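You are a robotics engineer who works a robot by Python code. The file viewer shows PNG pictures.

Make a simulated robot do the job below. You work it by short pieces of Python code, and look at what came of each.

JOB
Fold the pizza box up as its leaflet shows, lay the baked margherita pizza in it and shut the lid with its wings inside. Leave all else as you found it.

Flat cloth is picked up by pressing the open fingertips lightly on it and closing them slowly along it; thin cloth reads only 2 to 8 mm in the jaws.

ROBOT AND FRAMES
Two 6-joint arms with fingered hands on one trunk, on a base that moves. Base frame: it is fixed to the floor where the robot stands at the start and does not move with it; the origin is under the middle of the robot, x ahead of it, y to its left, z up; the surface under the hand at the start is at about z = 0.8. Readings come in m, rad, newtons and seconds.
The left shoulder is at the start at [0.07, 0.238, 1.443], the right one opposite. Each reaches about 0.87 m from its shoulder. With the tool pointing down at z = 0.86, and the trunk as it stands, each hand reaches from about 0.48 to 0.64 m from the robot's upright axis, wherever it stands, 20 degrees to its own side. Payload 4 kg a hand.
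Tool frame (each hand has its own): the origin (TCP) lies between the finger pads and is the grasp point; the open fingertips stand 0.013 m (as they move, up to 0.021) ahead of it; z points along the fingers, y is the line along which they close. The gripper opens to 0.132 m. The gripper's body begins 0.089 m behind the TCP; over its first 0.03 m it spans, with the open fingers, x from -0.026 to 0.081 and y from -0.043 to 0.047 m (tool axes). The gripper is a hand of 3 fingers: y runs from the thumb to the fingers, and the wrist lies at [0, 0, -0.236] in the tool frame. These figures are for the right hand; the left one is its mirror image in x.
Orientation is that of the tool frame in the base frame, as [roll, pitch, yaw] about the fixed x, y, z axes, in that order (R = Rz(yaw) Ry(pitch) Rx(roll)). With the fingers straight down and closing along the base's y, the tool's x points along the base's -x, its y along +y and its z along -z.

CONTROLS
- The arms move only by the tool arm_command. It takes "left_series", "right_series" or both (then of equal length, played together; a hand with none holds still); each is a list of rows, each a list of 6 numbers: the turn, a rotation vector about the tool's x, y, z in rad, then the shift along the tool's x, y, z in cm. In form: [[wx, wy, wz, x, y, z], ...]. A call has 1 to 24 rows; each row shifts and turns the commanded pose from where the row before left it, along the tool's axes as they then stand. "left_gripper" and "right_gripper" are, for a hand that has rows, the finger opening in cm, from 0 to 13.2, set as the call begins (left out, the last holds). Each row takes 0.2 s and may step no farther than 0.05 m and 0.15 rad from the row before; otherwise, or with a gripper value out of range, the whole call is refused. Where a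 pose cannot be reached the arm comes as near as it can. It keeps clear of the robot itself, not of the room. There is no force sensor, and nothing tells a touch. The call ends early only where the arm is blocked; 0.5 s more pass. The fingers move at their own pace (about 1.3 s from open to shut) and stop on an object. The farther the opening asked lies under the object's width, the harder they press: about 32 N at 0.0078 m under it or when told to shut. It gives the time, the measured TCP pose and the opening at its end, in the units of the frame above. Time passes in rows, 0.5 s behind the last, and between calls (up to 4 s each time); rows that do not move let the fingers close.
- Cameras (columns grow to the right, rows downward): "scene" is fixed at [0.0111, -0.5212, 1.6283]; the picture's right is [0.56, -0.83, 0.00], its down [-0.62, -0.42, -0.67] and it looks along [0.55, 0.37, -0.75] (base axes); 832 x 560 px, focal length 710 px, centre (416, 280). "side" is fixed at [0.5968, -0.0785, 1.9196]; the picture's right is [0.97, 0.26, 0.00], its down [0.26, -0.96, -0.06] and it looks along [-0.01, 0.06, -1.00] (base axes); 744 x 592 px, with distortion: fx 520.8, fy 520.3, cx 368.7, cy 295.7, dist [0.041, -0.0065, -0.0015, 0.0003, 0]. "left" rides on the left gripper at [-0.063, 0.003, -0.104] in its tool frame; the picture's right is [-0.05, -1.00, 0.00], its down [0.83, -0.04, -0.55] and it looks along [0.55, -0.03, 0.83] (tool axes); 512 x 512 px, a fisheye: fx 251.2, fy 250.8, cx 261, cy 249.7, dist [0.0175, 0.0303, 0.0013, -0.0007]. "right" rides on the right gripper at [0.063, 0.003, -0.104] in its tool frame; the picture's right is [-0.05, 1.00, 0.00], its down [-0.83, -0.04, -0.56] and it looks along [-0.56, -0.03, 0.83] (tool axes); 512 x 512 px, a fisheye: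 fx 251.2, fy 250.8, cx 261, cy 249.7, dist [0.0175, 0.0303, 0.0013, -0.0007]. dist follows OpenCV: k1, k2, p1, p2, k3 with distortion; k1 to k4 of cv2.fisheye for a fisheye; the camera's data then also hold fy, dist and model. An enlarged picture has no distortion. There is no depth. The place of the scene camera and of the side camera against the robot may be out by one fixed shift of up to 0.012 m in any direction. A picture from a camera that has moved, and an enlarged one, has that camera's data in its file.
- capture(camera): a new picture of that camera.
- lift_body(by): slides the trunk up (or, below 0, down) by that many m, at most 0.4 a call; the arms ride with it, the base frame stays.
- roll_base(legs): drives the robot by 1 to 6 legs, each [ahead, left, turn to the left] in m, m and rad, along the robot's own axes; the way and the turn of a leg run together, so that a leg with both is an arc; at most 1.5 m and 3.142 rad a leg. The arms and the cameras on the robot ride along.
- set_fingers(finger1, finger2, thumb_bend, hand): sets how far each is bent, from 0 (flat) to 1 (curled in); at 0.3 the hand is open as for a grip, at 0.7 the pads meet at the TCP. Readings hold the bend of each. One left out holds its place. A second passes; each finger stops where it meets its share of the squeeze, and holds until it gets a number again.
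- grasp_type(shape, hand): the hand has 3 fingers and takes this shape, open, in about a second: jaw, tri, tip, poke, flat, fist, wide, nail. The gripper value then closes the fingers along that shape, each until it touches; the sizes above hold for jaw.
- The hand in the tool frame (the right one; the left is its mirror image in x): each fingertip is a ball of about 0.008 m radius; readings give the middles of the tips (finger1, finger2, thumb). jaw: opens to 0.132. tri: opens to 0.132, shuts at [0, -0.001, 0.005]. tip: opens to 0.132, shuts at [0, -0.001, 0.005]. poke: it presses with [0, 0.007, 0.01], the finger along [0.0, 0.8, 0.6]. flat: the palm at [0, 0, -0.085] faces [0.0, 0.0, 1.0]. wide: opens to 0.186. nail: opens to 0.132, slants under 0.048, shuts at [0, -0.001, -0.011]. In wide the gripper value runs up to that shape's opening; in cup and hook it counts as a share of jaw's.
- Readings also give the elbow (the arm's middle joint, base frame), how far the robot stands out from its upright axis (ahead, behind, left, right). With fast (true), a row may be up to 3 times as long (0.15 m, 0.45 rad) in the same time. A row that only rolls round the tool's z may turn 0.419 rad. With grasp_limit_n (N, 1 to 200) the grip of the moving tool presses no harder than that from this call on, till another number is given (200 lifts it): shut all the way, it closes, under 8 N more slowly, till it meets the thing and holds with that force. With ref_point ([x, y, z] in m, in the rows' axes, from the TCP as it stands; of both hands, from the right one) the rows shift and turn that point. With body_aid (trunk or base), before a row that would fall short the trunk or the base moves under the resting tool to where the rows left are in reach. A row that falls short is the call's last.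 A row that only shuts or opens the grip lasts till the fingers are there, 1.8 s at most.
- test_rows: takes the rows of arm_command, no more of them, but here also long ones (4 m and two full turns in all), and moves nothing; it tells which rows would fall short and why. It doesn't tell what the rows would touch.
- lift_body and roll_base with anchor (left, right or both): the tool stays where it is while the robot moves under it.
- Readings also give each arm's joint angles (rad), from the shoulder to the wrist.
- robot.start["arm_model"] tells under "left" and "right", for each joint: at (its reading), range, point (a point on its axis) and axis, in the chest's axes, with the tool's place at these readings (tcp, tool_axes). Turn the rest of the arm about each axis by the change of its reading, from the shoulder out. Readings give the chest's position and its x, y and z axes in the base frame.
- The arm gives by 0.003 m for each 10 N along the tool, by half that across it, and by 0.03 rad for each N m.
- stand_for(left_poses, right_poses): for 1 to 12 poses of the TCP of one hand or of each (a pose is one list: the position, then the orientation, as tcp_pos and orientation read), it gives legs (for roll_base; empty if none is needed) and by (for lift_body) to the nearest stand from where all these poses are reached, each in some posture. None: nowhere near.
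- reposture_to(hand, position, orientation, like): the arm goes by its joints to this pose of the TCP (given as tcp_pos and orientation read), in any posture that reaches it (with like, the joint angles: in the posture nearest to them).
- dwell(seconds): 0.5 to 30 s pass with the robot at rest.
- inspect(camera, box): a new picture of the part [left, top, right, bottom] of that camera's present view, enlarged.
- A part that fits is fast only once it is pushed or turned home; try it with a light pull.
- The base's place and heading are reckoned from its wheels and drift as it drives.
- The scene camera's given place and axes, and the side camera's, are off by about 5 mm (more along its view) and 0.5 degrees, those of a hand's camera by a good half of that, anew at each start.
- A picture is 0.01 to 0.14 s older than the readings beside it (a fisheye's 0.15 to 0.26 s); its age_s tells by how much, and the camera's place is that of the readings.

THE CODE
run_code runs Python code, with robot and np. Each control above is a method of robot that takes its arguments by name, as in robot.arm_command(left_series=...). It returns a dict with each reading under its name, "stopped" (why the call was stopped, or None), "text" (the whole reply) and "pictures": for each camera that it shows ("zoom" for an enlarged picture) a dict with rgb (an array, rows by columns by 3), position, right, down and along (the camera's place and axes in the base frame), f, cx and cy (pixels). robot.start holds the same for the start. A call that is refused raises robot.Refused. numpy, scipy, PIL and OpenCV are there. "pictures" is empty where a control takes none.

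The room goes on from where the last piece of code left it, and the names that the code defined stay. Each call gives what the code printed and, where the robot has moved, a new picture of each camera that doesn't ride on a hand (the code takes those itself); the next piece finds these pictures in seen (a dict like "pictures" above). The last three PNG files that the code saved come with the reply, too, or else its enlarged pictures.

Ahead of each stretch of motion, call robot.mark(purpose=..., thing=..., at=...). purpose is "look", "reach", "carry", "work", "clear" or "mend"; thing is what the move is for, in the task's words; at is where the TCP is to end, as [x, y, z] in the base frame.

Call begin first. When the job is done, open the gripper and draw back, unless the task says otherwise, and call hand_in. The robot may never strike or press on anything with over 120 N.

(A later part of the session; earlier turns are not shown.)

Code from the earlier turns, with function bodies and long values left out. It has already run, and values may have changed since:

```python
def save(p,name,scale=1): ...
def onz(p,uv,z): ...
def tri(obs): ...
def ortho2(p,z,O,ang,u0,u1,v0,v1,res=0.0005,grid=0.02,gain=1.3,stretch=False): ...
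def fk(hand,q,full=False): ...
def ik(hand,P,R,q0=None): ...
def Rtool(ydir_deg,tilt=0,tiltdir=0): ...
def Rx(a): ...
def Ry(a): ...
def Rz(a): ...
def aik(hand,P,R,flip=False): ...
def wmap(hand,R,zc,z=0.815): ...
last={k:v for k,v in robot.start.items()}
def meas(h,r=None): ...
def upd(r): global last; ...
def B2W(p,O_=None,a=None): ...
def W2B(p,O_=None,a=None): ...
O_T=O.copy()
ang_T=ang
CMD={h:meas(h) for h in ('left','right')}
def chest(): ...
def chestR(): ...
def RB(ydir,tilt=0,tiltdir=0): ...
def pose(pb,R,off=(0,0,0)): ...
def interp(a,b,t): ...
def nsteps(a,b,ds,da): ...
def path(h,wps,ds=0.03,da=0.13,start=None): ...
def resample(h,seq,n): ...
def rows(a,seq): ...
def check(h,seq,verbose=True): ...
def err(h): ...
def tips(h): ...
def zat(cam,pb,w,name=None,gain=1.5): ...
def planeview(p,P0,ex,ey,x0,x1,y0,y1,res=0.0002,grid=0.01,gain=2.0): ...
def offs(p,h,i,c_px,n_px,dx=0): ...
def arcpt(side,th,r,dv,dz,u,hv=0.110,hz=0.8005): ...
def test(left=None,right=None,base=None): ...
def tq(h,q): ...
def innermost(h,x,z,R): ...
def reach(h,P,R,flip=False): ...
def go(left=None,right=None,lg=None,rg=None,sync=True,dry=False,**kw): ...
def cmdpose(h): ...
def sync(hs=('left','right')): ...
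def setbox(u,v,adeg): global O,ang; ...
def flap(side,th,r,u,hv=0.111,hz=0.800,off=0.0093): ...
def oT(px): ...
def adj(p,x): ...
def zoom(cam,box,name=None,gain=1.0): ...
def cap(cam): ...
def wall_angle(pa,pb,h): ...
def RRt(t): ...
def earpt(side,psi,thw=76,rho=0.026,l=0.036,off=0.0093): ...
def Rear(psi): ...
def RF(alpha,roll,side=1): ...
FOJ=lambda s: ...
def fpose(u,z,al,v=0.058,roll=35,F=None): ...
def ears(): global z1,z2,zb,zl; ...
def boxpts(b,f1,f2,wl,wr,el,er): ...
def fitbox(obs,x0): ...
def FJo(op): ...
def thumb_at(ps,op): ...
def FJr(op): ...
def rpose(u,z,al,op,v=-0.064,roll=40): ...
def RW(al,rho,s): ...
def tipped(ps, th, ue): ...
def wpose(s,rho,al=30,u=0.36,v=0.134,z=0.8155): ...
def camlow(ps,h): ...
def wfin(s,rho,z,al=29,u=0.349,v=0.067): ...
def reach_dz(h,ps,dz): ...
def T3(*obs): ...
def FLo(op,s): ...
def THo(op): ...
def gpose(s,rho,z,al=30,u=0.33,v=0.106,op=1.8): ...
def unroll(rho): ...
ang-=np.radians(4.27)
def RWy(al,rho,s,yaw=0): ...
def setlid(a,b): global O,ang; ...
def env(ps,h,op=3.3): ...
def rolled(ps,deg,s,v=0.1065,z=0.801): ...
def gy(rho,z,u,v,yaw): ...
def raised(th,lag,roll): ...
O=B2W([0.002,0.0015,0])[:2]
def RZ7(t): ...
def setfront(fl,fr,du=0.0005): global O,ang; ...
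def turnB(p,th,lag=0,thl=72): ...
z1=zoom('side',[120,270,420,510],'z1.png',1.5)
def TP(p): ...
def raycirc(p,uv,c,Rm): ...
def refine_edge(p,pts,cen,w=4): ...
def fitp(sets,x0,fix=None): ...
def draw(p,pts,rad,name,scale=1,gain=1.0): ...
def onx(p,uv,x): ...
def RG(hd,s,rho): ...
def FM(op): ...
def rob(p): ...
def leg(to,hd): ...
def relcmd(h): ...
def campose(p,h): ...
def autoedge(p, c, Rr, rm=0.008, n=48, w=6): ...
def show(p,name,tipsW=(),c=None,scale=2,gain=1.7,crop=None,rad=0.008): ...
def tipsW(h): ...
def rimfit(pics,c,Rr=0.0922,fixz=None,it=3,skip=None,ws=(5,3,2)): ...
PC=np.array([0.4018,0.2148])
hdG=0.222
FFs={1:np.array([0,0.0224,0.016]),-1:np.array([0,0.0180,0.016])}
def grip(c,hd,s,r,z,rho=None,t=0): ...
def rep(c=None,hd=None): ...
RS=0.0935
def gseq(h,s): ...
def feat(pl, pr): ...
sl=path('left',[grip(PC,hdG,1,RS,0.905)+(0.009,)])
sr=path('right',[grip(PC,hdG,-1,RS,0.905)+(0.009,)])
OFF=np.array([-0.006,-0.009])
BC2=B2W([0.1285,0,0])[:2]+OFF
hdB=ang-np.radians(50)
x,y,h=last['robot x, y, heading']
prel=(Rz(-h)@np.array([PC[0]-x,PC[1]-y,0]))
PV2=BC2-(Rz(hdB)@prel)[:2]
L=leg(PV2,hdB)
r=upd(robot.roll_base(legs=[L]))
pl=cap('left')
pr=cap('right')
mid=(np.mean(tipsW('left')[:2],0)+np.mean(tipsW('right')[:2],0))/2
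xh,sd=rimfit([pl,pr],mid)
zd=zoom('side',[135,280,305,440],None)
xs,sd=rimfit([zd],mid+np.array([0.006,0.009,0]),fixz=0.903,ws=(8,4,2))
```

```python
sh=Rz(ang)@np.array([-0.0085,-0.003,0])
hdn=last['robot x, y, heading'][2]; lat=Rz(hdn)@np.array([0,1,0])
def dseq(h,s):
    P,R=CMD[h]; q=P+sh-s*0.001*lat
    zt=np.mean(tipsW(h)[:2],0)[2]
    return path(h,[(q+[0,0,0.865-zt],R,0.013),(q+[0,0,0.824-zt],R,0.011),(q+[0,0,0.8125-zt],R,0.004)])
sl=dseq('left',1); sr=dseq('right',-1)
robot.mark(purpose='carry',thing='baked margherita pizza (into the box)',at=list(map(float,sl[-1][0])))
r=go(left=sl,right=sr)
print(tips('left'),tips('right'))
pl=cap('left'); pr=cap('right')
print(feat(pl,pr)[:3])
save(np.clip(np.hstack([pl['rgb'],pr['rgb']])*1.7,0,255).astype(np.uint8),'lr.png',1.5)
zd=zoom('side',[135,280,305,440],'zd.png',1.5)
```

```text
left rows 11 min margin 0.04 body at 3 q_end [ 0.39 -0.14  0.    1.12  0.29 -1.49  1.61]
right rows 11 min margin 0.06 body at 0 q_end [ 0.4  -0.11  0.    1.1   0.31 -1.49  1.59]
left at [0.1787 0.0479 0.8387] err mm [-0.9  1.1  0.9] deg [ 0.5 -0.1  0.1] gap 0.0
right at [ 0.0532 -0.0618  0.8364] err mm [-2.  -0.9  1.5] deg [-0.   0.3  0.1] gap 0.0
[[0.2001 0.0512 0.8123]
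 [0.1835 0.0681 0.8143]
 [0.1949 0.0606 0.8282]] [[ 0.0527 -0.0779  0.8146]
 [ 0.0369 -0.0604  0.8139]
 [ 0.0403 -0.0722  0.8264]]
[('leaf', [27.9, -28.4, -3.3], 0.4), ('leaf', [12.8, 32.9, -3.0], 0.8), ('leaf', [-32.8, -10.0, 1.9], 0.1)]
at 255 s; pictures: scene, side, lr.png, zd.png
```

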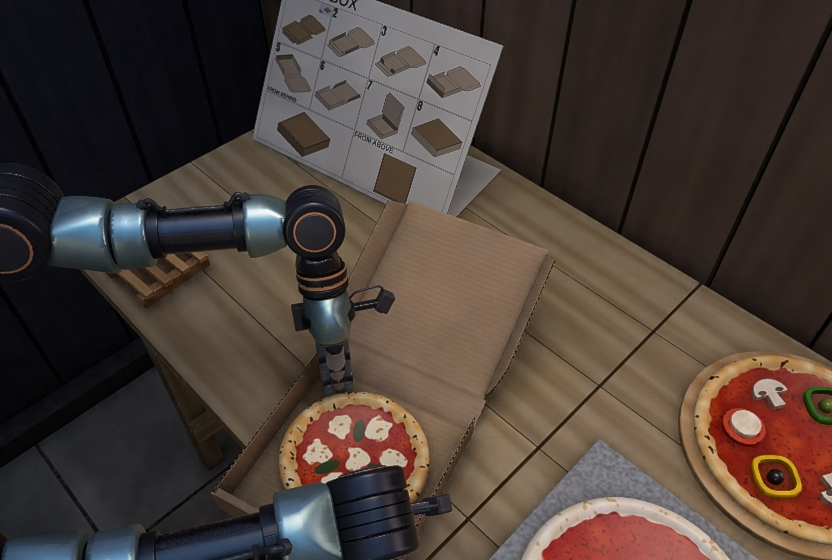

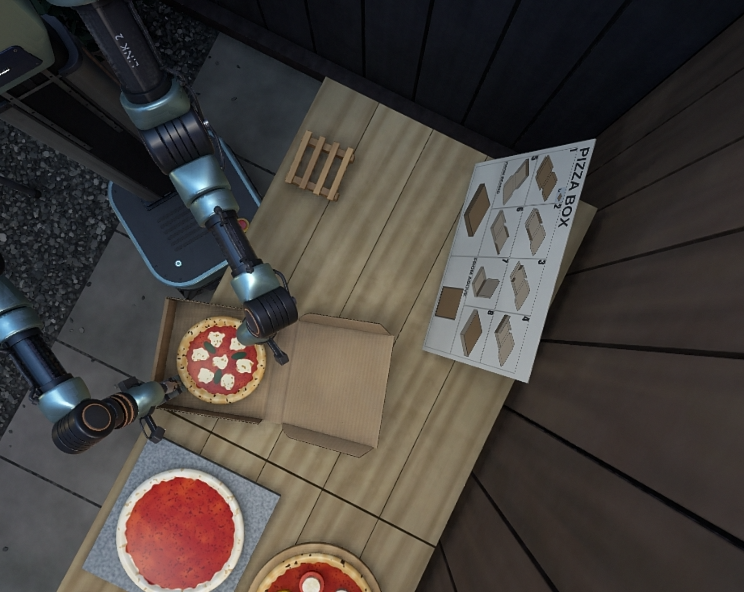

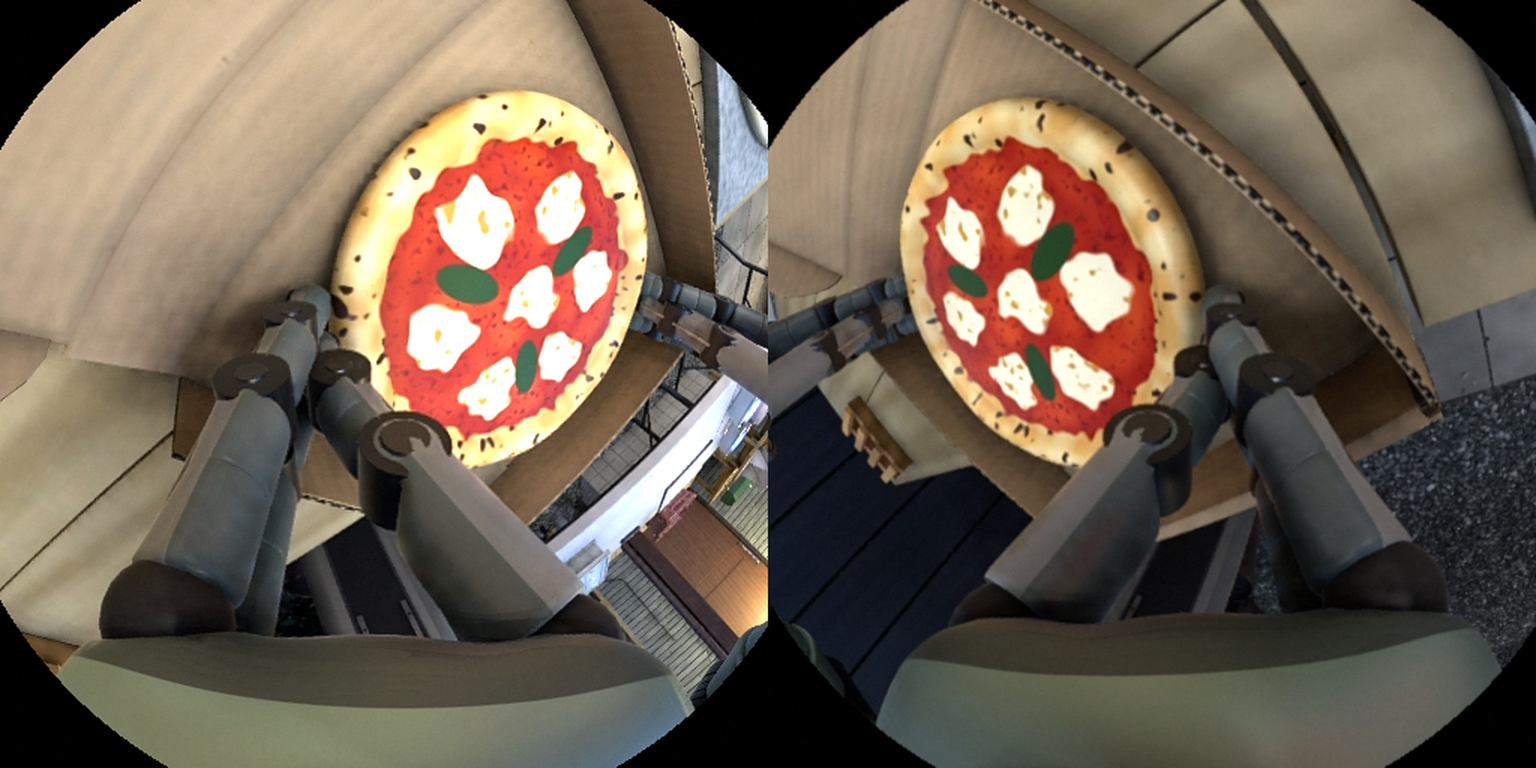

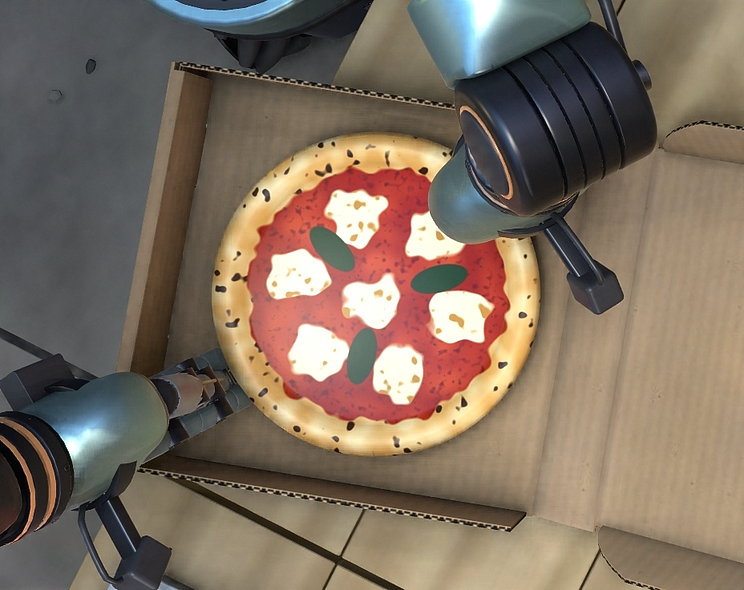

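```python
OFFb=np.array([-0.0095,-0.0075,0])          # reading minus world, box axes
OFFw=Rz(ang)@OFFb
def simpush(v0,dirdeg,Ln,c=0.135,cof=(0.14,0.0),n=40):
    o=W2B([O[0],O[1],0],O_T,ang_T)[:2].copy(); a=ang-ang_T; R2=lambda a:Rz(a)[:2,:2]
    pc=np.array([-0.0015,v0]); d=R2(a)@np.array([np.cos(np.radians(dirdeg)),np.sin(np.radians(dirdeg))]); P=o+R2(a)@pc; p=pc-np.array(cof); mx=0
    for i in range(n):
        vp=R2(-a)@d*Ln/n; den=c*c+p@p
        v=np.array([(c*c+p[0]**2)*vp[0]+p[0]*p[1]*vp[1],p[0]*p[1]*vp[0]+(c*c+p[1]**2)*vp[1]])/den
        mx=max(mx,abs(np.degrees(np.arctan2(v[1],v[0])))); a+=(p[0]*v[1]-p[1]*v[0])/c**2; P=P+d*Ln/n
    o=P-R2(a)@pc
    return o.round(3),round(np.degrees(a),1),round(mx),(o+R2(a)@[0.44,0.126]).round(3),(o+R2(a)@[0,0.112]).round(3)[0],(o+R2(a)@[0,-0.112]).round(3)[0]
for v0,dd,Ln in ((0.085,22,0.10),(0.085,25,0.105),(0.07,25,0.105),(0.05,28,0.11),(0.085,18,0.10)):
    for c in (0.10,0.135,0.16): print(v0,dd,Ln,c,simpush(v0,dd,Ln,c))
hdn=last['robot x, y, heading'][2]
FA=np.array([0.012,0.018,0.016])
for v0,dd,Ln in ((0.085,22,0.10),(0.07,25,0.105)):
  for rho in (50,60,70,78):
    for yaw in (-20,-10,0,10):
        R=RG(hdn+np.radians(yaw),-1,rho); out=[]
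        for t in (-0.02,Ln):
            p=B2W([-0.0095+t*np.cos(np.radians(dd)),v0+t*np.sin(np.radians(dd)),0.826])+OFFw
            q,m,w=reach('right',p-R@FA,R); out.append('%.2f %s'%(m,w))
        print(v0,rho,yaw,out)
# leaflet's right edge
pd=cap('side'); ps=cap('scene')
for nm,a,b in (('bottom right',(423,350),(442,230)),('top right',(528,381),(504,43)),('bottom left',(478,163),(254,142))):
    X,e=tri([(pd,a),(ps,b)]); print(nm,W2B(X,O_T,ang_T).round(3),np.round(e,4))
```

```text
0.085 22 0.1 0.1 (array([-0.139, -0.009]), np.float64(-5.4), 14, array([0.311, 0.075]), np.float64(-0.128), np.float64(-0.149))
0.085 22 0.1 0.135 (array([-0.132, -0.009]), np.float64(-1.0), 18, array([0.31 , 0.109]), np.float64(-0.13), np.float64(-0.134))
0.085 22 0.1 0.16 (array([-0.128, -0.009]), np.float64(1.7), 19, array([0.308, 0.13 ]), np.float64(-0.132), np.float64(-0.125))
0.085 25 0.105 0.1 (array([-0.141, -0.001]), np.float64(-7.2), 25, array([0.311, 0.068]), np.float64(-0.127), np.float64(-0.155))
0.085 25 0.105 0.135 (array([-0.134, -0.002]), np.float64(-2.5), 26, array([0.311, 0.105]), np.float64(-0.129), np.float64(-0.139))
0.085 25 0.105 0.16 (array([-0.13 , -0.002]), np.float64(0.4), 26, array([0.309, 0.127]), np.float64(-0.131), np.float64(-0.129))
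0.07 25 0.105 0.1 (array([-0.134, -0.001]), np.float64(-6.7), 20, array([0.317, 0.073]), np.float64(-0.121), np.float64(-0.147))
0.07 25 0.105 0.135 (array([-0.128, -0.001]), np.float64(-1.8), 23, array([0.315, 0.111]), np.float64(-0.125), np.float64(-0.132))
0.07 25 0.105 0.16 (array([-0.125, -0.001]), np.float64(1.2), 24, array([0.313, 0.134]), np.float64(-0.127), np.float64(-0.122))
0.05 28 0.11 0.1 (array([-0.127,  0.007]), np.float64(-7.5), 23, array([0.326, 0.075]), np.float64(-0.112), np.float64(-0.142))
0.05 28 0.11 0.135 (array([-0.122,  0.007]), np.float64(-2.0), 26, array([0.322, 0.118]), np.float64(-0.118), np.float64(-0.126))
0.05 28 0.11 0.16 (array([-0.119,  0.007]), np.float64(1.2), 27, array([0.318, 0.142]), np.float64(-0.122), np.float64(-0.117))
0.085 18 0.1 0.1 (array([-0.133, -0.015]), np.float64(-4.4), 14, array([0.315, 0.077]), np.float64(-0.125), np.float64(-0.142))
0.085 18 0.1 0.135 (array([-0.127, -0.015]), np.float64(-0.2), 11, array([0.314, 0.11 ]), np.float64(-0.127), np.float64(-0.127))
0.085 18 0.1 0.16 (array([-0.123, -0.015]), np.float64(2.5), 13, array([0.311, 0.13 ]), np.float64(-0.128), np.float64(-0.118))
0.085 50 -20 ['0.19 body', '-0.16 body']
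0.085 50 -10 ['0.22 body', '-0.11 body']
0.085 50 0 ['0.23 body', '-0.07 body']
0.085 50 10 ['0.22 body', '-0.05 body']
0.085 60 -20 ['0.27 body', '-0.06 body']
0.085 60 -10 ['0.29 body', '-0.01 body']
0.085 60 0 ['0.30 body', '0.02 body']
0.085 60 10 ['0.28 body', '0.03 body']
0.085 70 -20 ['0.31 body', '0.02 body']
0.085 70 -10 ['0.33 body', '0.06 body']
0.085 70 0 ['0.33 body', '0.08 body']
0.085 70 10 ['0.32 body', '0.09 body']
0.085 78 -20 ['0.32 body', '0.06 body']
0.085 78 -10 ['0.34 body', '0.09 body']
0.085 78 0 ['0.34 body', '0.11 body']
0.085 78 10 ['0.31 j6', '0.12 body']
0.07 50 -20 ['0.22 body', '-0.15 body']
0.07 50 -10 ['0.25 body', '-0.09 body']
0.07 50 0 ['0.26 body', '-0.06 body']
0.07 50 10 ['0.25 body', '-0.04 body']
0.07 60 -20 ['0.30 body', '-0.05 body']
0.07 60 -10 ['0.32 body', '-0.00 body']
0.07 60 0 ['0.32 body', '0.03 body']
0.07 60 10 ['0.30 body', '0.04 body']
0.07 70 -20 ['0.33 body', '0.03 body']
0.07 70 -10 ['0.35 body', '0.07 body']
0.07 70 0 ['0.35 body', '0.09 body']
0.07 70 10 ['0.33 body', '0.09 body']
0.07 78 -20 ['0.34 body', '0.07 body']
0.07 78 -10 ['0.36 body', '0.10 body']
0.07 78 0 ['0.35 body', '0.12 body']
0.07 78 10 ['0.29 j6', '0.12 body']
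bottom right [0.309 0.174 0.804] [0.0001 0.0001]
top right [0.454 0.201 1.066] [0.0022 0.0022]
bottom left [0.24  0.595 0.789] [0.0003 0.0003]
at 255 s; pictures: none, as the robot has not moved
```

```python
def RC(al,rho,s,roll=0,a=None): return Rz(ang if a is None else a)@Ry(-np.radians(al))@Rtool(90*s,rho,90*s)@Rz(np.radians(s*roll))
# sign check of roll: tip A (camera side) should go outward for roll>0
for s in (1,-1):
    dA=np.array([-0.024*s,0,0]); print(s,(Rz(-ang)@RC(0,35,s,18)@dA).round(4),(Rz(-ang)@RC(90,35,s,18)@dA).round(4))
ch,Rc=chestR(); hdn=last['robot x, y, heading'][2]; lat=Rz(hdn)@np.array([0,1,0])
def BR(p): return B2W(p)+OFFw
# left
P,R=CMD['left']
Rl=RC(26,35,1,0,hdn); pre_l=(rob([0.62,0.19,0.985])-Rl@FFs[1],Rl)
sl=path('left',[(P+0.0085*lat,R,0.0045),(P+0.012*lat+[0,0,0.05],R,0.017),pre_l+(0.025,)])
# right
P,R=CMD['right']
Rp=RG(hdn,-1,70); 
for sg in (1,-1):
    print(sg,(Rp@Rz(sg*np.radians(20))@np.array([0.083,0,0]))[2])
Rp=Rp@Rz(np.radians(-20)) if (Rp@Rz(np.radians(-20))@np.array([0.083,0,0]))[2]>0 else Rp@Rz(np.radians(20))
v0,dd,Ln=0.075,21,0.101; dvec=np.array([np.cos(np.radians(dd)),np.sin(np.radians(dd)),0])
pc0=np.array([-0.0095,v0,0.828])
Rm=interp((P,R),(P,Rp),0.7)[1]
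sr=path('right',[(P-0.0075*lat,R,0.004),(P-0.011*lat+[0,0,0.052],R,0.018),(BR([-0.030,0.02,0.872])-Rm@FA,Rm,0.025),(BR(pc0-0.018*dvec)-Rp@FA,Rp,0.02)])
push=path('right',[(BR(pc0+Ln*dvec)-Rp@FA,Rp,0.012)],start=sr[-1])
print(len(sl),len(sr),len(push))
for a in sr+push[-1:]:
    t=[W2B(a[0]+a[1]@np.array(x)-OFFw).round(3) for x in last['right_fingertips'][:2]]
    print(t,(camlow(a,'right')-OFFb).round(3),round(reach('right',*a)[1],2))
print([round(reach('left',*a)[1],2) for a in sl])
n=len(sr); sl=list(sl)+[sl[-1]]*max(0,n-len(sl))
go(left=sl+[sl[-1]]*(len(sr+push)-len(sl)),right=sr+push,dry=True)
```

```text
1 [ 0.0228 -0.0061  0.0043] [-0.0043 -0.0061  0.0228]
-1 [0.0228 0.0061 0.0043] [-0.0043  0.0061  0.0228]
1 -0.02667568580199138
-1 0.02667568580199138
12 15 10
[array([ 0.062, -0.072,  0.813]), array([ 0.046, -0.054,  0.812])] [ 0.078 -0.152  0.905] 0.1
[array([ 0.059, -0.074,  0.813]), array([ 0.043, -0.057,  0.812])] [ 0.075 -0.154  0.905] 0.11
[array([ 0.058, -0.075,  0.83 ]), array([ 0.042, -0.058,  0.83 ])] [ 0.074 -0.155  0.923] 0.1
[array([ 0.057, -0.076,  0.848]), array([ 0.041, -0.058,  0.847])] [ 0.073 -0.156  0.94 ] 0.1
[array([ 0.056, -0.077,  0.865]), array([ 0.04 , -0.059,  0.864])] [ 0.072 -0.157  0.957] 0.1
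[array([ 0.042, -0.061,  0.866]), array([ 0.026, -0.044,  0.864])] [ 0.052 -0.144  0.956] 0.13
[array([ 0.027, -0.045,  0.866]), array([ 0.011, -0.028,  0.864])] [ 0.032 -0.131  0.954] 0.18
[array([ 0.013, -0.029,  0.867]), array([-0.004, -0.012,  0.864])] [ 0.012 -0.118  0.952] 0.24
[array([-0.001, -0.013,  0.868]), array([-0.018,  0.003,  0.864])] [-0.007 -0.105  0.949] 0.3
[array([-0.016,  0.003,  0.87 ]), array([-0.033,  0.019,  0.865])] [-0.026 -0.092  0.947] 0.35
[array([-0.03 ,  0.019,  0.872]), array([-0.047,  0.035,  0.866])] [-0.045 -0.079  0.944] 0.4
[array([-0.029,  0.032,  0.861]), array([-0.046,  0.047,  0.854])] [-0.046 -0.069  0.929] 0.39
[array([-0.028,  0.044,  0.849]), array([-0.045,  0.059,  0.842])] [-0.047 -0.059  0.915] 0.37
[array([-0.027,  0.056,  0.839]), array([-0.044,  0.071,  0.831])] [-0.048 -0.049  0.9  ] 0.36
[array([-0.027,  0.068,  0.828]), array([-0.043,  0.083,  0.819])] [-0.049 -0.038  0.885] 0.34
[array([0.084, 0.111, 0.828]), array([0.068, 0.126, 0.819])] [0.062 0.004 0.885] 0.1
[np.float64(0.07), np.float64(0.08), np.float64(0.08), np.float64(0.07), np.float64(0.07), np.float64(0.11), np.float64(0.15), np.float64(0.2), np.float64(0.25), np.float64(0.31), np.float64(0.36), np.float64(0.42)]
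left rows 25 min margin 0.07 body at 4 q_end [ 0.4   0.21  0.    1.5   0.83 -1.48  1.49]
right rows 25 min margin 0.10 body at 24 q_end [ 0.07 -0.08  0.    1.13  1.17 -1.41  0.88]
at 255 s; pictures: scene, side
```

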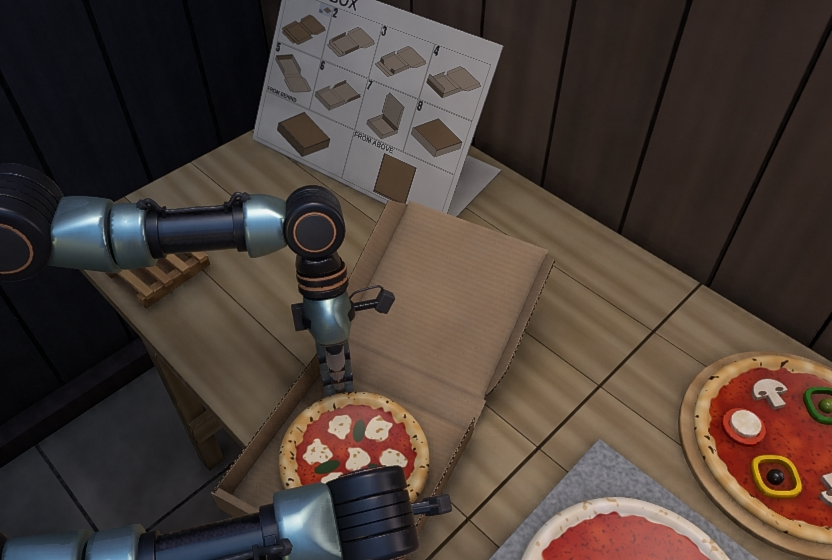

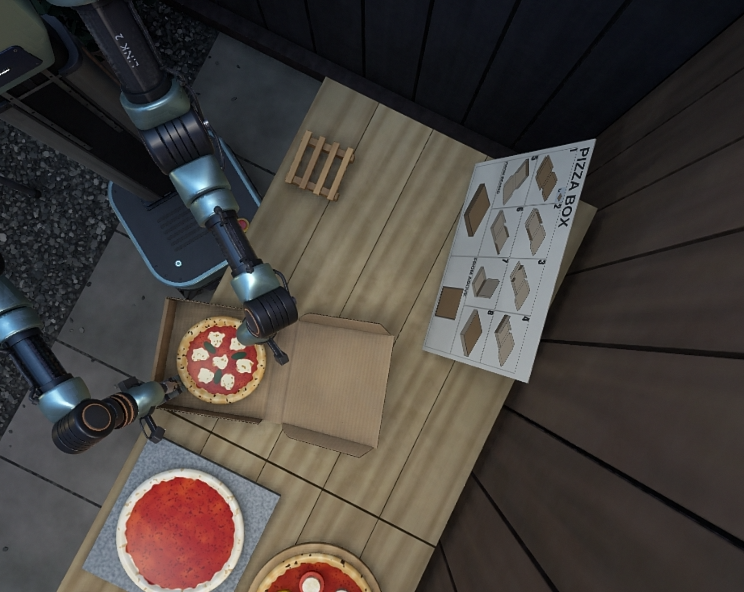

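```python
robot.mark(purpose='clear',thing='baked margherita pizza (let go), then to the front wall of the pizza box',at=list(map(float,sr[-1][0])))
r=go(left=sl,right=sr)
print(last['left_fingertips'],last['right_fingertips'])
pr=cap('right'); save(np.clip(pr['rgb']*1.7,0,255).astype(np.uint8),'r.png',1.5)
zd=zoom('side',[115,270,315,450],'zd.png',1.5)
fl=W2B(onz(zd,(0,0),0.8445))
xs,sd=rimfit([zd],B2W([0.125,0,0.811]),fixz=0.8105,ws=(8,4,2)); print('pizza',W2B(xs[:3]),sd)
```

```text
left rows 15 min margin 0.07 body at 4 q_end [ 0.4   0.21  0.    1.5   0.83 -1.48  1.49]
right rows 15 min margin 0.10 body at 4 q_end [-0.06  0.16  0.    1.26  1.4  -1.49  0.86]
left at [0.3089 0.0544 1.007 ] err mm [-0.3 -0.9 -1.3] deg [ 0.1 -0.1 -0.3] gap 0.0
right at [-0.0552  0.0664  0.8448] err mm [ 0.1 -1.  -0.7] deg [0.1 0.  0.1] gap 0.0
[[-0.0114, 0.0258, 0.0162], [0.0121, 0.0243, 0.0165], [-0.0011, 0.0231, 0.0015]] [[0.0116, 0.0182, 0.0158], [-0.0123, 0.0178, 0.0154], [0.0, 0.0187, 0.0039]]
pizza [0.1256 0.0002 0.8105] 0.0006062087053484411
at 260 s; pictures: scene, side, r.png, zd.png
```

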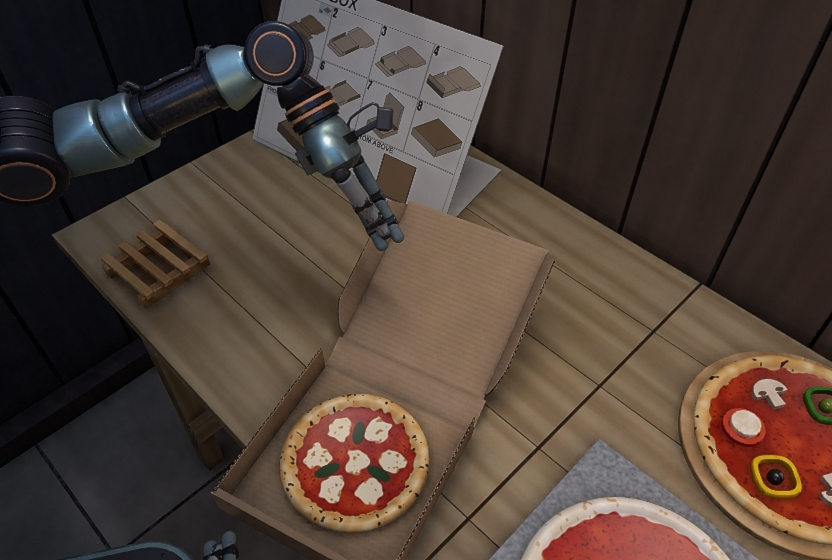

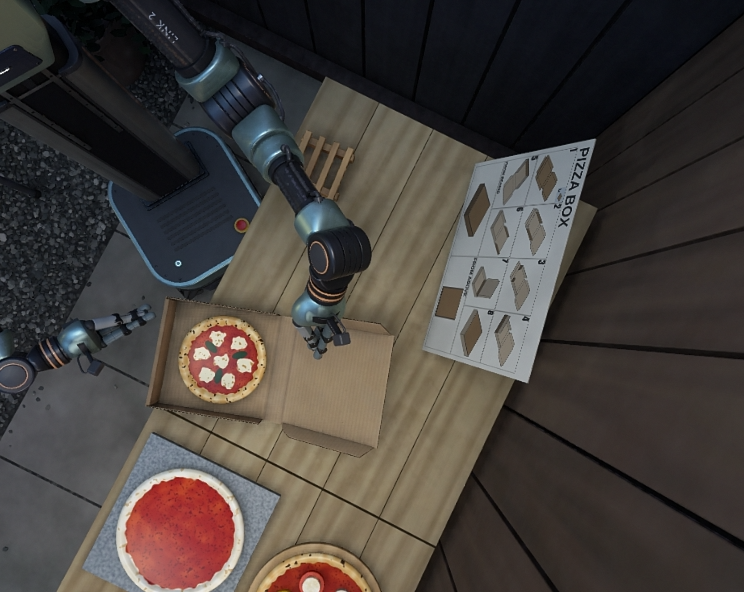

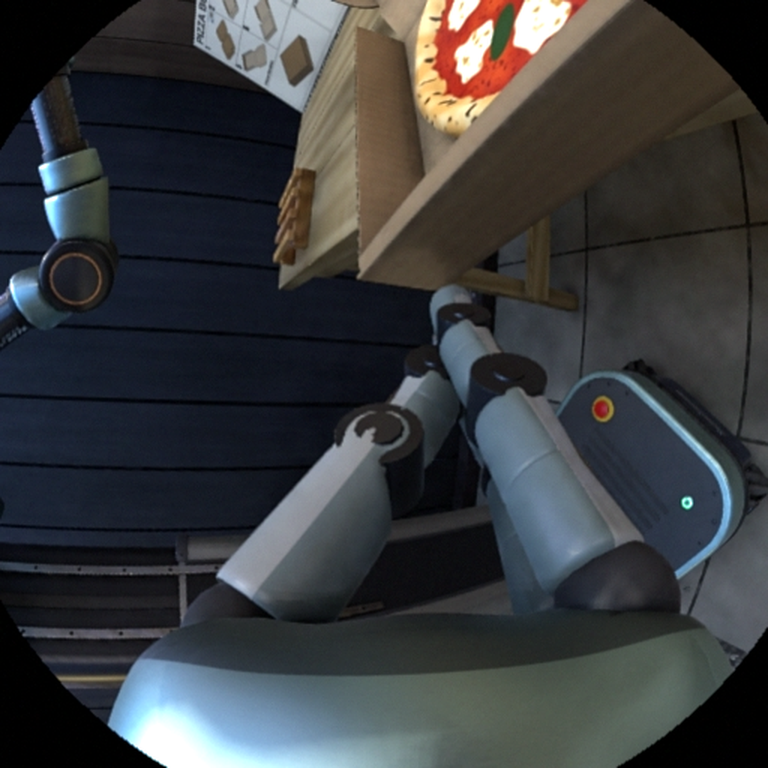

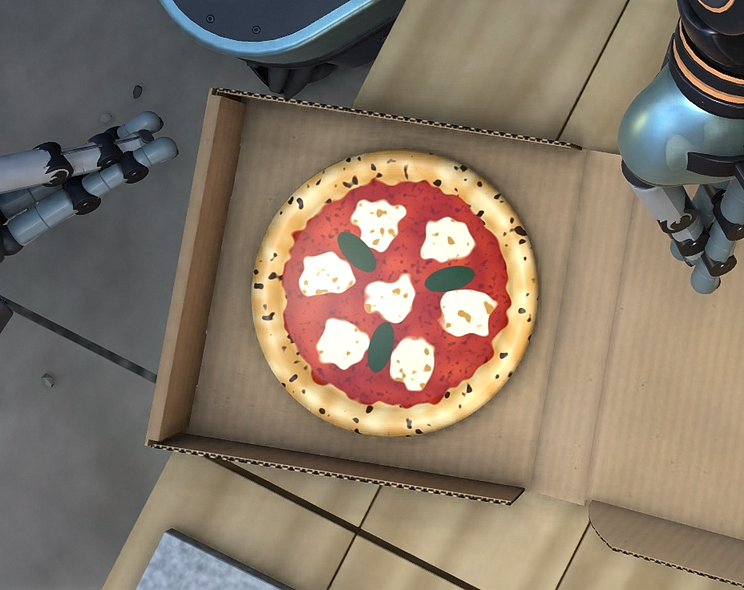

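```python
print('tipA',W2B(onz(zd,(162,151),0.828)))
robot.mark(purpose='work',thing='pizza box (push it square onto the table)',at=list(map(float,push[-1][0])))
r=go(right=push[:7])
zd=zoom('side',[130,270,430,510],'zd.png',1.5)
im=ortho2(zd,0.8445,O_T,ang_T,-0.22,0.2,-0.2,0.2,res=0.0005,grid=0.02,gain=1.4); save(im,'o1.png')
```

```text
tipA [-0.0319  0.068   0.828 ]
right rows 7 min margin 0.17 body at 6 q_end [ 0.02 -0.01  0.    1.2   1.23 -1.45  0.89]
left at [0.3094 0.0548 1.007 ] err mm [ 0.2 -0.4 -1.3] deg [ 0.1 -0.1 -0.3] gap 0.0
right at [0.0233 0.0963 0.8466] err mm [ 0.8 -0.9  1.1] deg [0.1 0.  0.1] gap 0.0
at 262 s; pictures: scene, side, zd.png, o1.png
```

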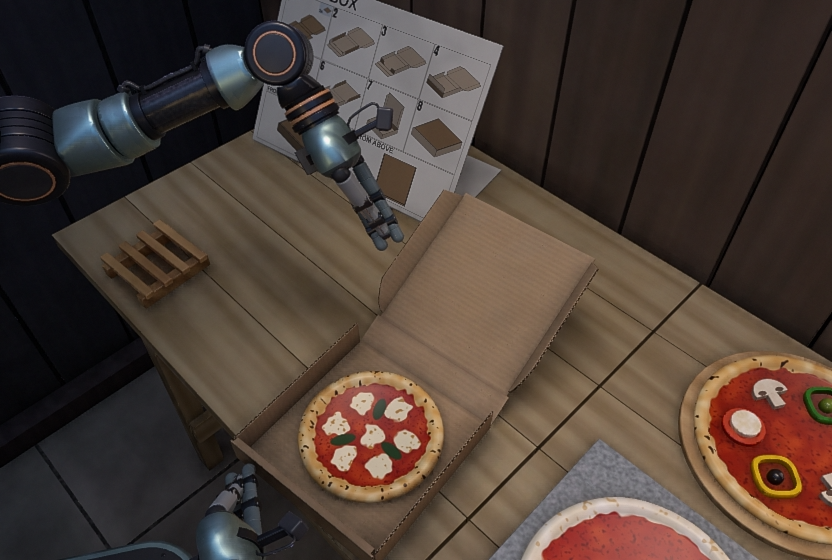

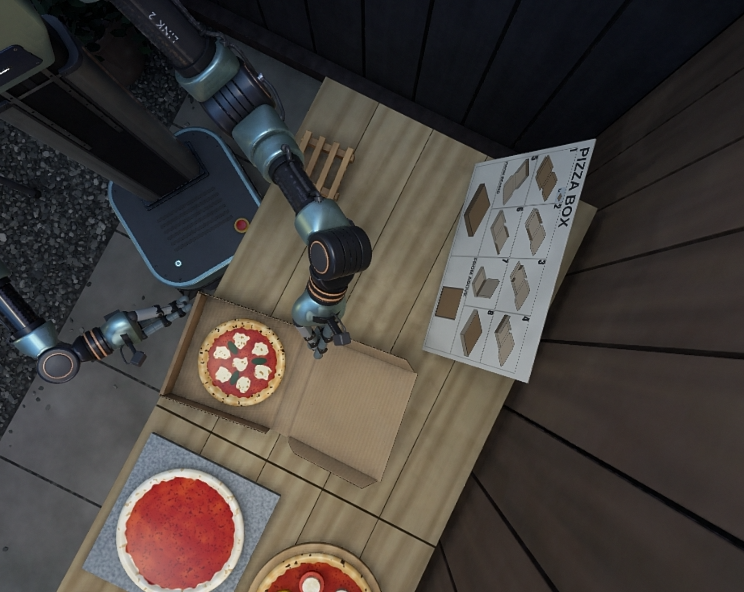

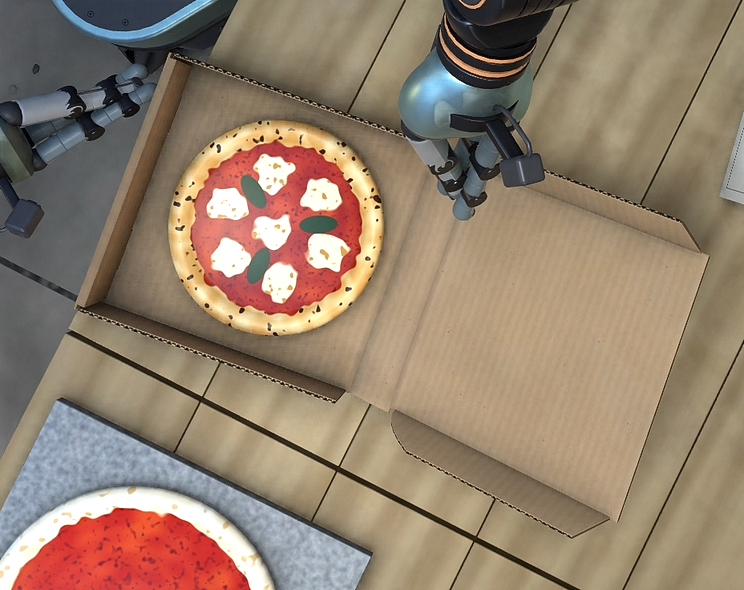

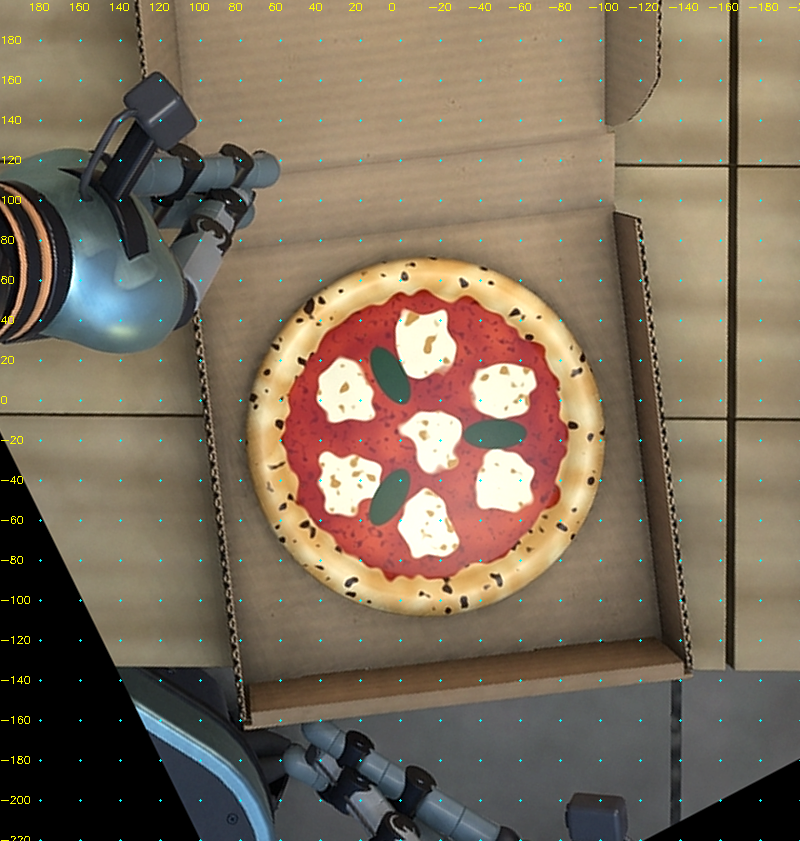

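```python
push2=path('right',[(BR(pc0+(Ln+0.007)*dvec)-Rp@FA,Rp,0.011)])
robot.mark(purpose='work',thing='pizza box (push it square onto the table)',at=list(map(float,push2[-1][0])))
Rr_=RC(26,35,-1,0,hdn); pre_r=(rob([0.62,-0.19,0.985])-Rr_@FFs[-1],Rr_)
P,R=push2[-1]; back=-Rz(ang)@dvec
ret=path('right',[(P+0.016*back+[0,0,0.008],R,0.02),(P+0.028*back+[0,0,0.06],R,0.027),pre_r+(0.035,)],start=push2[-1])
go(right=push2+ret,dry=True)
r=go(right=push2)
robot.mark(purpose='reach',thing='right wing of the lid',at=list(map(float,pre_r[0])))
r=go(right=ret)
zd=zoom('side',[150,260,470,515],'zd.png',1.5)
im=ortho2(zd,0.8445,O_T,ang_T,-0.18,0.36,-0.2,0.22,res=0.0006,grid=0.02,gain=1.4); save(im,'o1.png')
```

```text
right rows 16 min margin 0.08 body at 3 q_end [ 0.4   0.22  0.    1.49  0.84 -1.48  1.48]
right rows 4 min margin 0.08 body at 3 q_end [ 0.07 -0.1   0.    1.13  1.15 -1.41  0.89]
left at [0.311  0.0539 1.0061] err mm [ 1.8 -1.4 -2.2] deg [ 0.1 -0.  -0.1] gap 0.0
right at [0.0615 0.111  0.8443] err mm [-0.9 -1.5 -1.2] deg [0.3 0.1 0.1] gap 0.0
right rows 12 min margin 0.11 body at 0 q_end [ 0.4   0.22  0.    1.49  0.84 -1.47  1.48]
left at [0.3109 0.0536 1.006 ] err mm [ 1.6 -1.7 -2.3] deg [ 0.  -0.1 -0.1] gap 0.0
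right at [ 0.0331 -0.1841  1.0064] err mm [ 0.4 -0.7  0.3] deg [ 0.1  0.  -0. ] gap 0.0
at 267 s; pictures: scene, side, zd.png, o1.png
```

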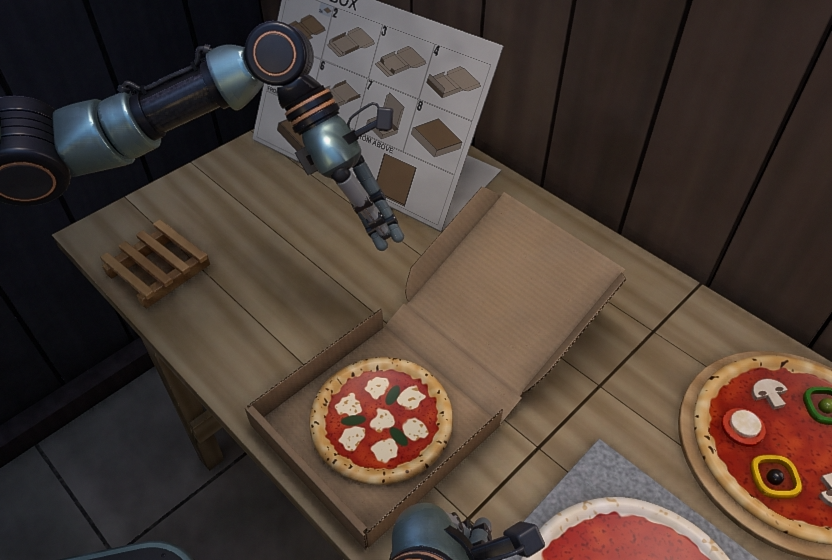

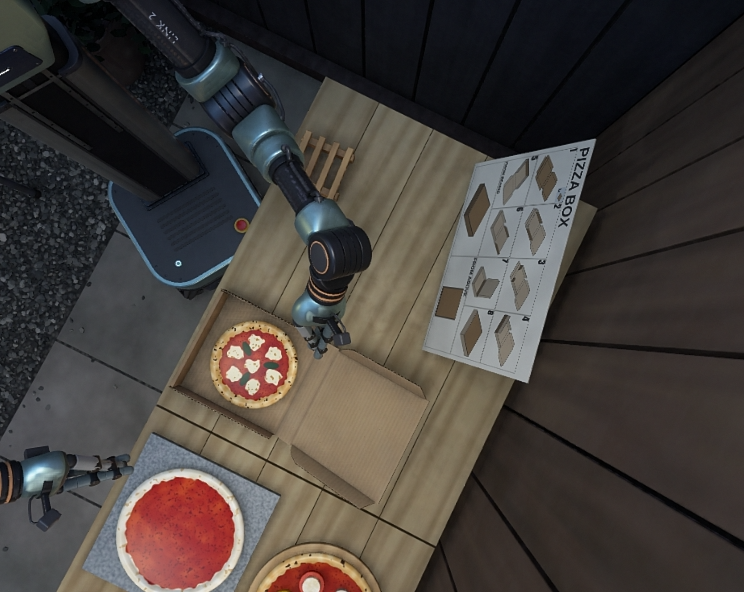

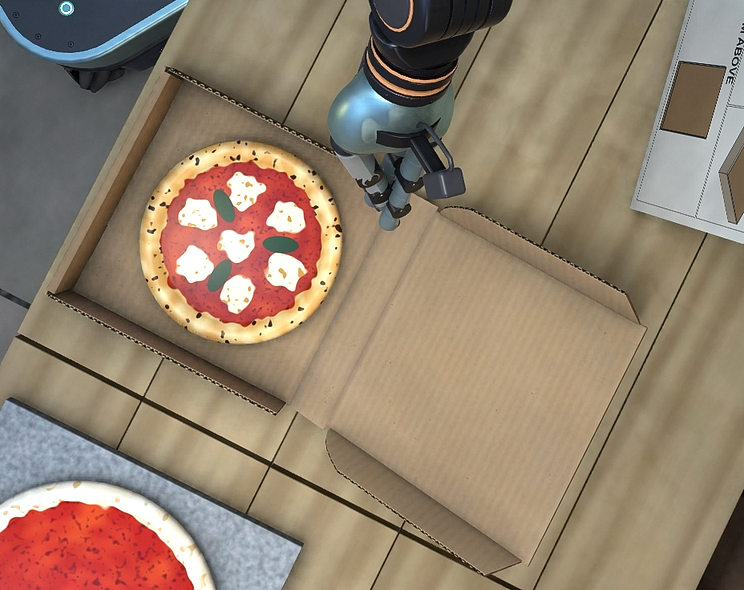

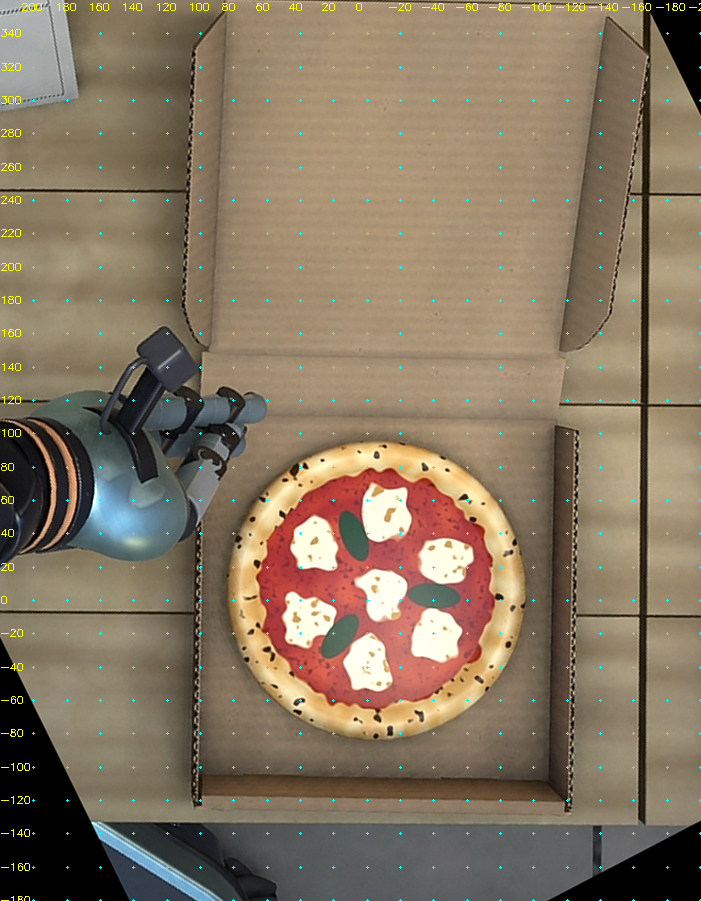

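```python
setfront(W2B(onz(zd,(166,68),0.8445)),W2B(onz(zd,(48,293),0.8445)))
Ow,aw=O.copy(),ang
print(W2B([*O,0],O_T,ang_T),np.degrees(ang-ang_T))
zs=zoom('scene',[240,170,650,560],'zs.png',1.4)
TB={1:np.array([0.012,0.0245,0.016]),-1:np.array([-0.012,0.018,0.0157])}   # tip B (away from the camera)
TA={1:np.array([-0.012,0.0255,0.016]),-1:np.array([0.012,0.018,0.0157])}
def Lpos(thB): t=np.radians(thB); return np.array([0.231+0.044*np.cos(t),0,0.801+0.044*np.sin(t)])
def ballpt(phi,thB,w,sd,s_=0.165,r_=0.021,push=0.0):
    f=np.radians(phi); es=np.array([np.cos(f),0,np.sin(f)]); en=np.array([-np.sin(f),0,np.cos(f)]); ev=np.array([0,sd,0.]); w=np.radians(w)
    return Lpos(thB)+s_*es+r_*np.sin(w)*en+ev*(0.1065+r_*np.cos(w)-push)+0.009*(np.sin(w)*ev-np.cos(w)*en)
def thBof(phi): return min(90,24+0.62*(phi-26))
def cpose(phi,w,sd,al,roll=0,rho=35,push=0,thB=None,du=0,dz=0,**k):
    R=RC(al,rho,sd,-roll); return (B2W(ballpt(phi,thBof(phi) if thB is None else thB,w,sd,push=push,**k)+np.array([du,0,dz]))-R@TB[sd],R)
def reachat(h,ps,x0,dz=0):
    # the same pose with the box square ahead at x0
    pb=W2B(ps[0]); Rb=Rz(-ang)@ps[1]; c,Rc=chestR()
    return reach(h,np.array([c[0],c[1],-dz])+Rc@(pb+[x0,0,0]),Rc@Rb)
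K=[(26,56,26,0),(26,90,26,0),(45,90,45,0),(65,90,65,0),(90,90,88,0),(110,92,90,8),(130,98,80,18),(150,100,66,18),(168,100,55,18)]
for x0,dz in ((0.26,0),(0.28,0),(0.30,0),(0.28,-0.05),(0.31,-0.05),(0.31,-0.1)):
    print(x0,dz,['%.2f%s'%reachat('left',cpose(f,w,1,al,ro),x0,dz)[1:] for f,w,al,ro in K])
for f,w,al,ro in K:
    ps=cpose(f,w,1,al,ro); print(f,ballpt(f,thBof(f),w,1).round(3),W2B(ps[0]+ps[1]@TA[1]).round(3),'cam T',W2B(ps[0]+ps[1]@np.array([-0.083,0,-0.1]),O_T,ang_T).round(3),reachat('left',ps,0.28)[0].round(2))
```

```text
shift [0.0733 0.0394] -17.949940805787804
[-0.1243 -0.0088  0.    ] -0.7017579333772926
0.26 0 ['0.29body', '0.27body', '0.19body', '0.19body', '0.19body', '0.19body', '0.20body', '0.19body', '0.19body']
0.28 0 ['0.32body', '0.30body', '0.19body', '0.19body', '0.19body', '0.19body', '0.20body', '0.19body', '0.19body']
0.3 0 ['0.18stretch', '0.28stretch', '0.19body', '0.19body', '0.19body', '0.19body', '0.20body', '0.19body', '0.19body']
0.28 -0.05 ['0.32body', '0.29body', '0.19body', '0.19body', '0.19body', '0.20body', '0.20body', '0.20body', '0.20body']
0.31 -0.05 ['0.33stretch', '0.34body', '0.21body', '0.19body', '0.19body', '0.20body', '0.20body', '0.20body', '0.19body']
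0.31 -0.1 ['0.37body', '0.34body', '0.23body', '0.19body', '0.19body', '0.20body', '0.18j4', '0.16j4', '0.20body']
26 [0.414 0.126 0.902] [0.436 0.127 0.912] cam T [0.329 0.158 1.042] [ 0.7   0.02  0.    0.81  0.7  -1.16  1.24]
26 [0.41  0.115 0.91 ] [0.432 0.116 0.92 ] cam T [0.325 0.148 1.05 ] [ 0.67  0.    0.    0.87  0.67 -1.18  1.28]
45 [0.369 0.115 0.958] [0.386 0.116 0.975] cam T [0.236 0.149 1.103] [ 0.29  0.01  0.    1.5   0.7  -1.11  1.22]
65 [0.311 0.115 0.992] [0.322 0.116 1.014] cam T [0.13  0.15  1.124] [-0.05  0.01  0.    1.82  0.87 -0.85  0.91]
90 [0.23  0.115 1.005] [0.231 0.116 1.029] cam T [0.001 0.152 1.104] [-0.38  0.01  0.    1.89  1.62 -0.61 -0.05]
110 [0.165 0.115 0.991] [0.168 0.118 1.015] cam T [-0.058  0.163  1.089] [-0.56  0.01  0.    1.94  1.85 -0.63 -0.19]
130 [0.109 0.112 0.957] [0.118 0.119 0.979] cam T [-0.086  0.175  1.07 ] [-0.71  0.02  0.    2.03  1.7  -0.61  0.17]
150 [0.077 0.112 0.908] [0.091 0.119 0.927] cam T [-0.089  0.174  1.035] [-0.75  0.01  0.    2.05  1.38 -0.62  0.56]
168 [0.065 0.112 0.858] [0.082 0.119 0.873] cam T [-0.076  0.174  0.99 ] [-0.7   0.01  0.    1.97  1.16 -0.67  0.83]
at 267 s; pictures: zs.png
```

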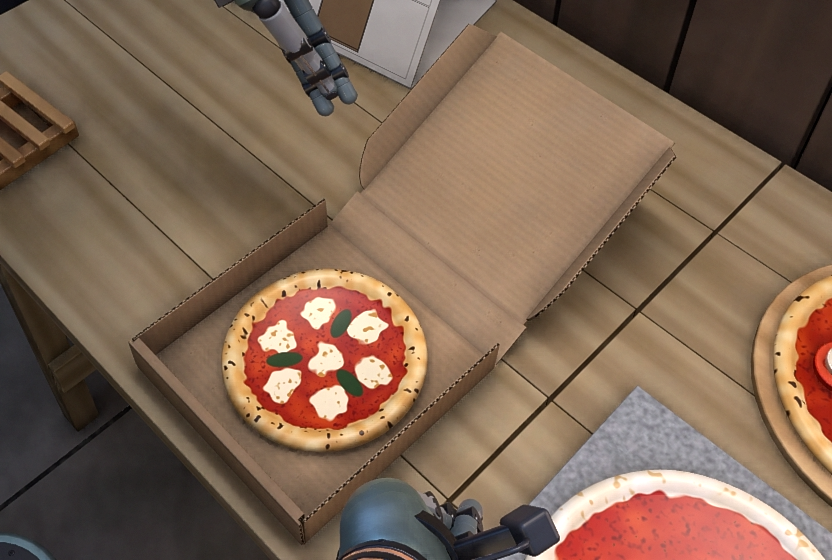

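```python
tgt=(B2W([-0.29,0,0])+OFFw)[:2]
L=leg(tgt,ang); print(L)
robot.mark(purpose='reach',thing="the lid's wings",at=list(map(float,B2W([0.33,0.18,1.0]))))
r=upd(robot.roll_base(legs=[L]))
print(r['robot x, y, heading'],tgt,ang,r['chest position'])
sync()
pl=cap('left'); pr=cap('right')
save(np.clip(np.hstack([pl['rgb'],pr['rgb']])*1.7,0,255).astype(np.uint8),'lr.png',1.5)
```

```text
[0.17176455920046713, -0.228279818839053, 0.548529808035216]
[-0.0349, -0.1427, -0.205] [-0.031  -0.1405] -0.20947019196478403 [-0.0318, -0.1408, 1.3807]
left cmd [0.3125 0.1716 1.0075] err [ 0.1  0.3 -1.1] [0.07 0.01 0.05]
right cmd [ 0.3135 -0.1916  1.0068] err [0.3 1.  0.2] [-0.01  0.09 -0.06]
at 269 s; pictures: scene, side, lr.png
```

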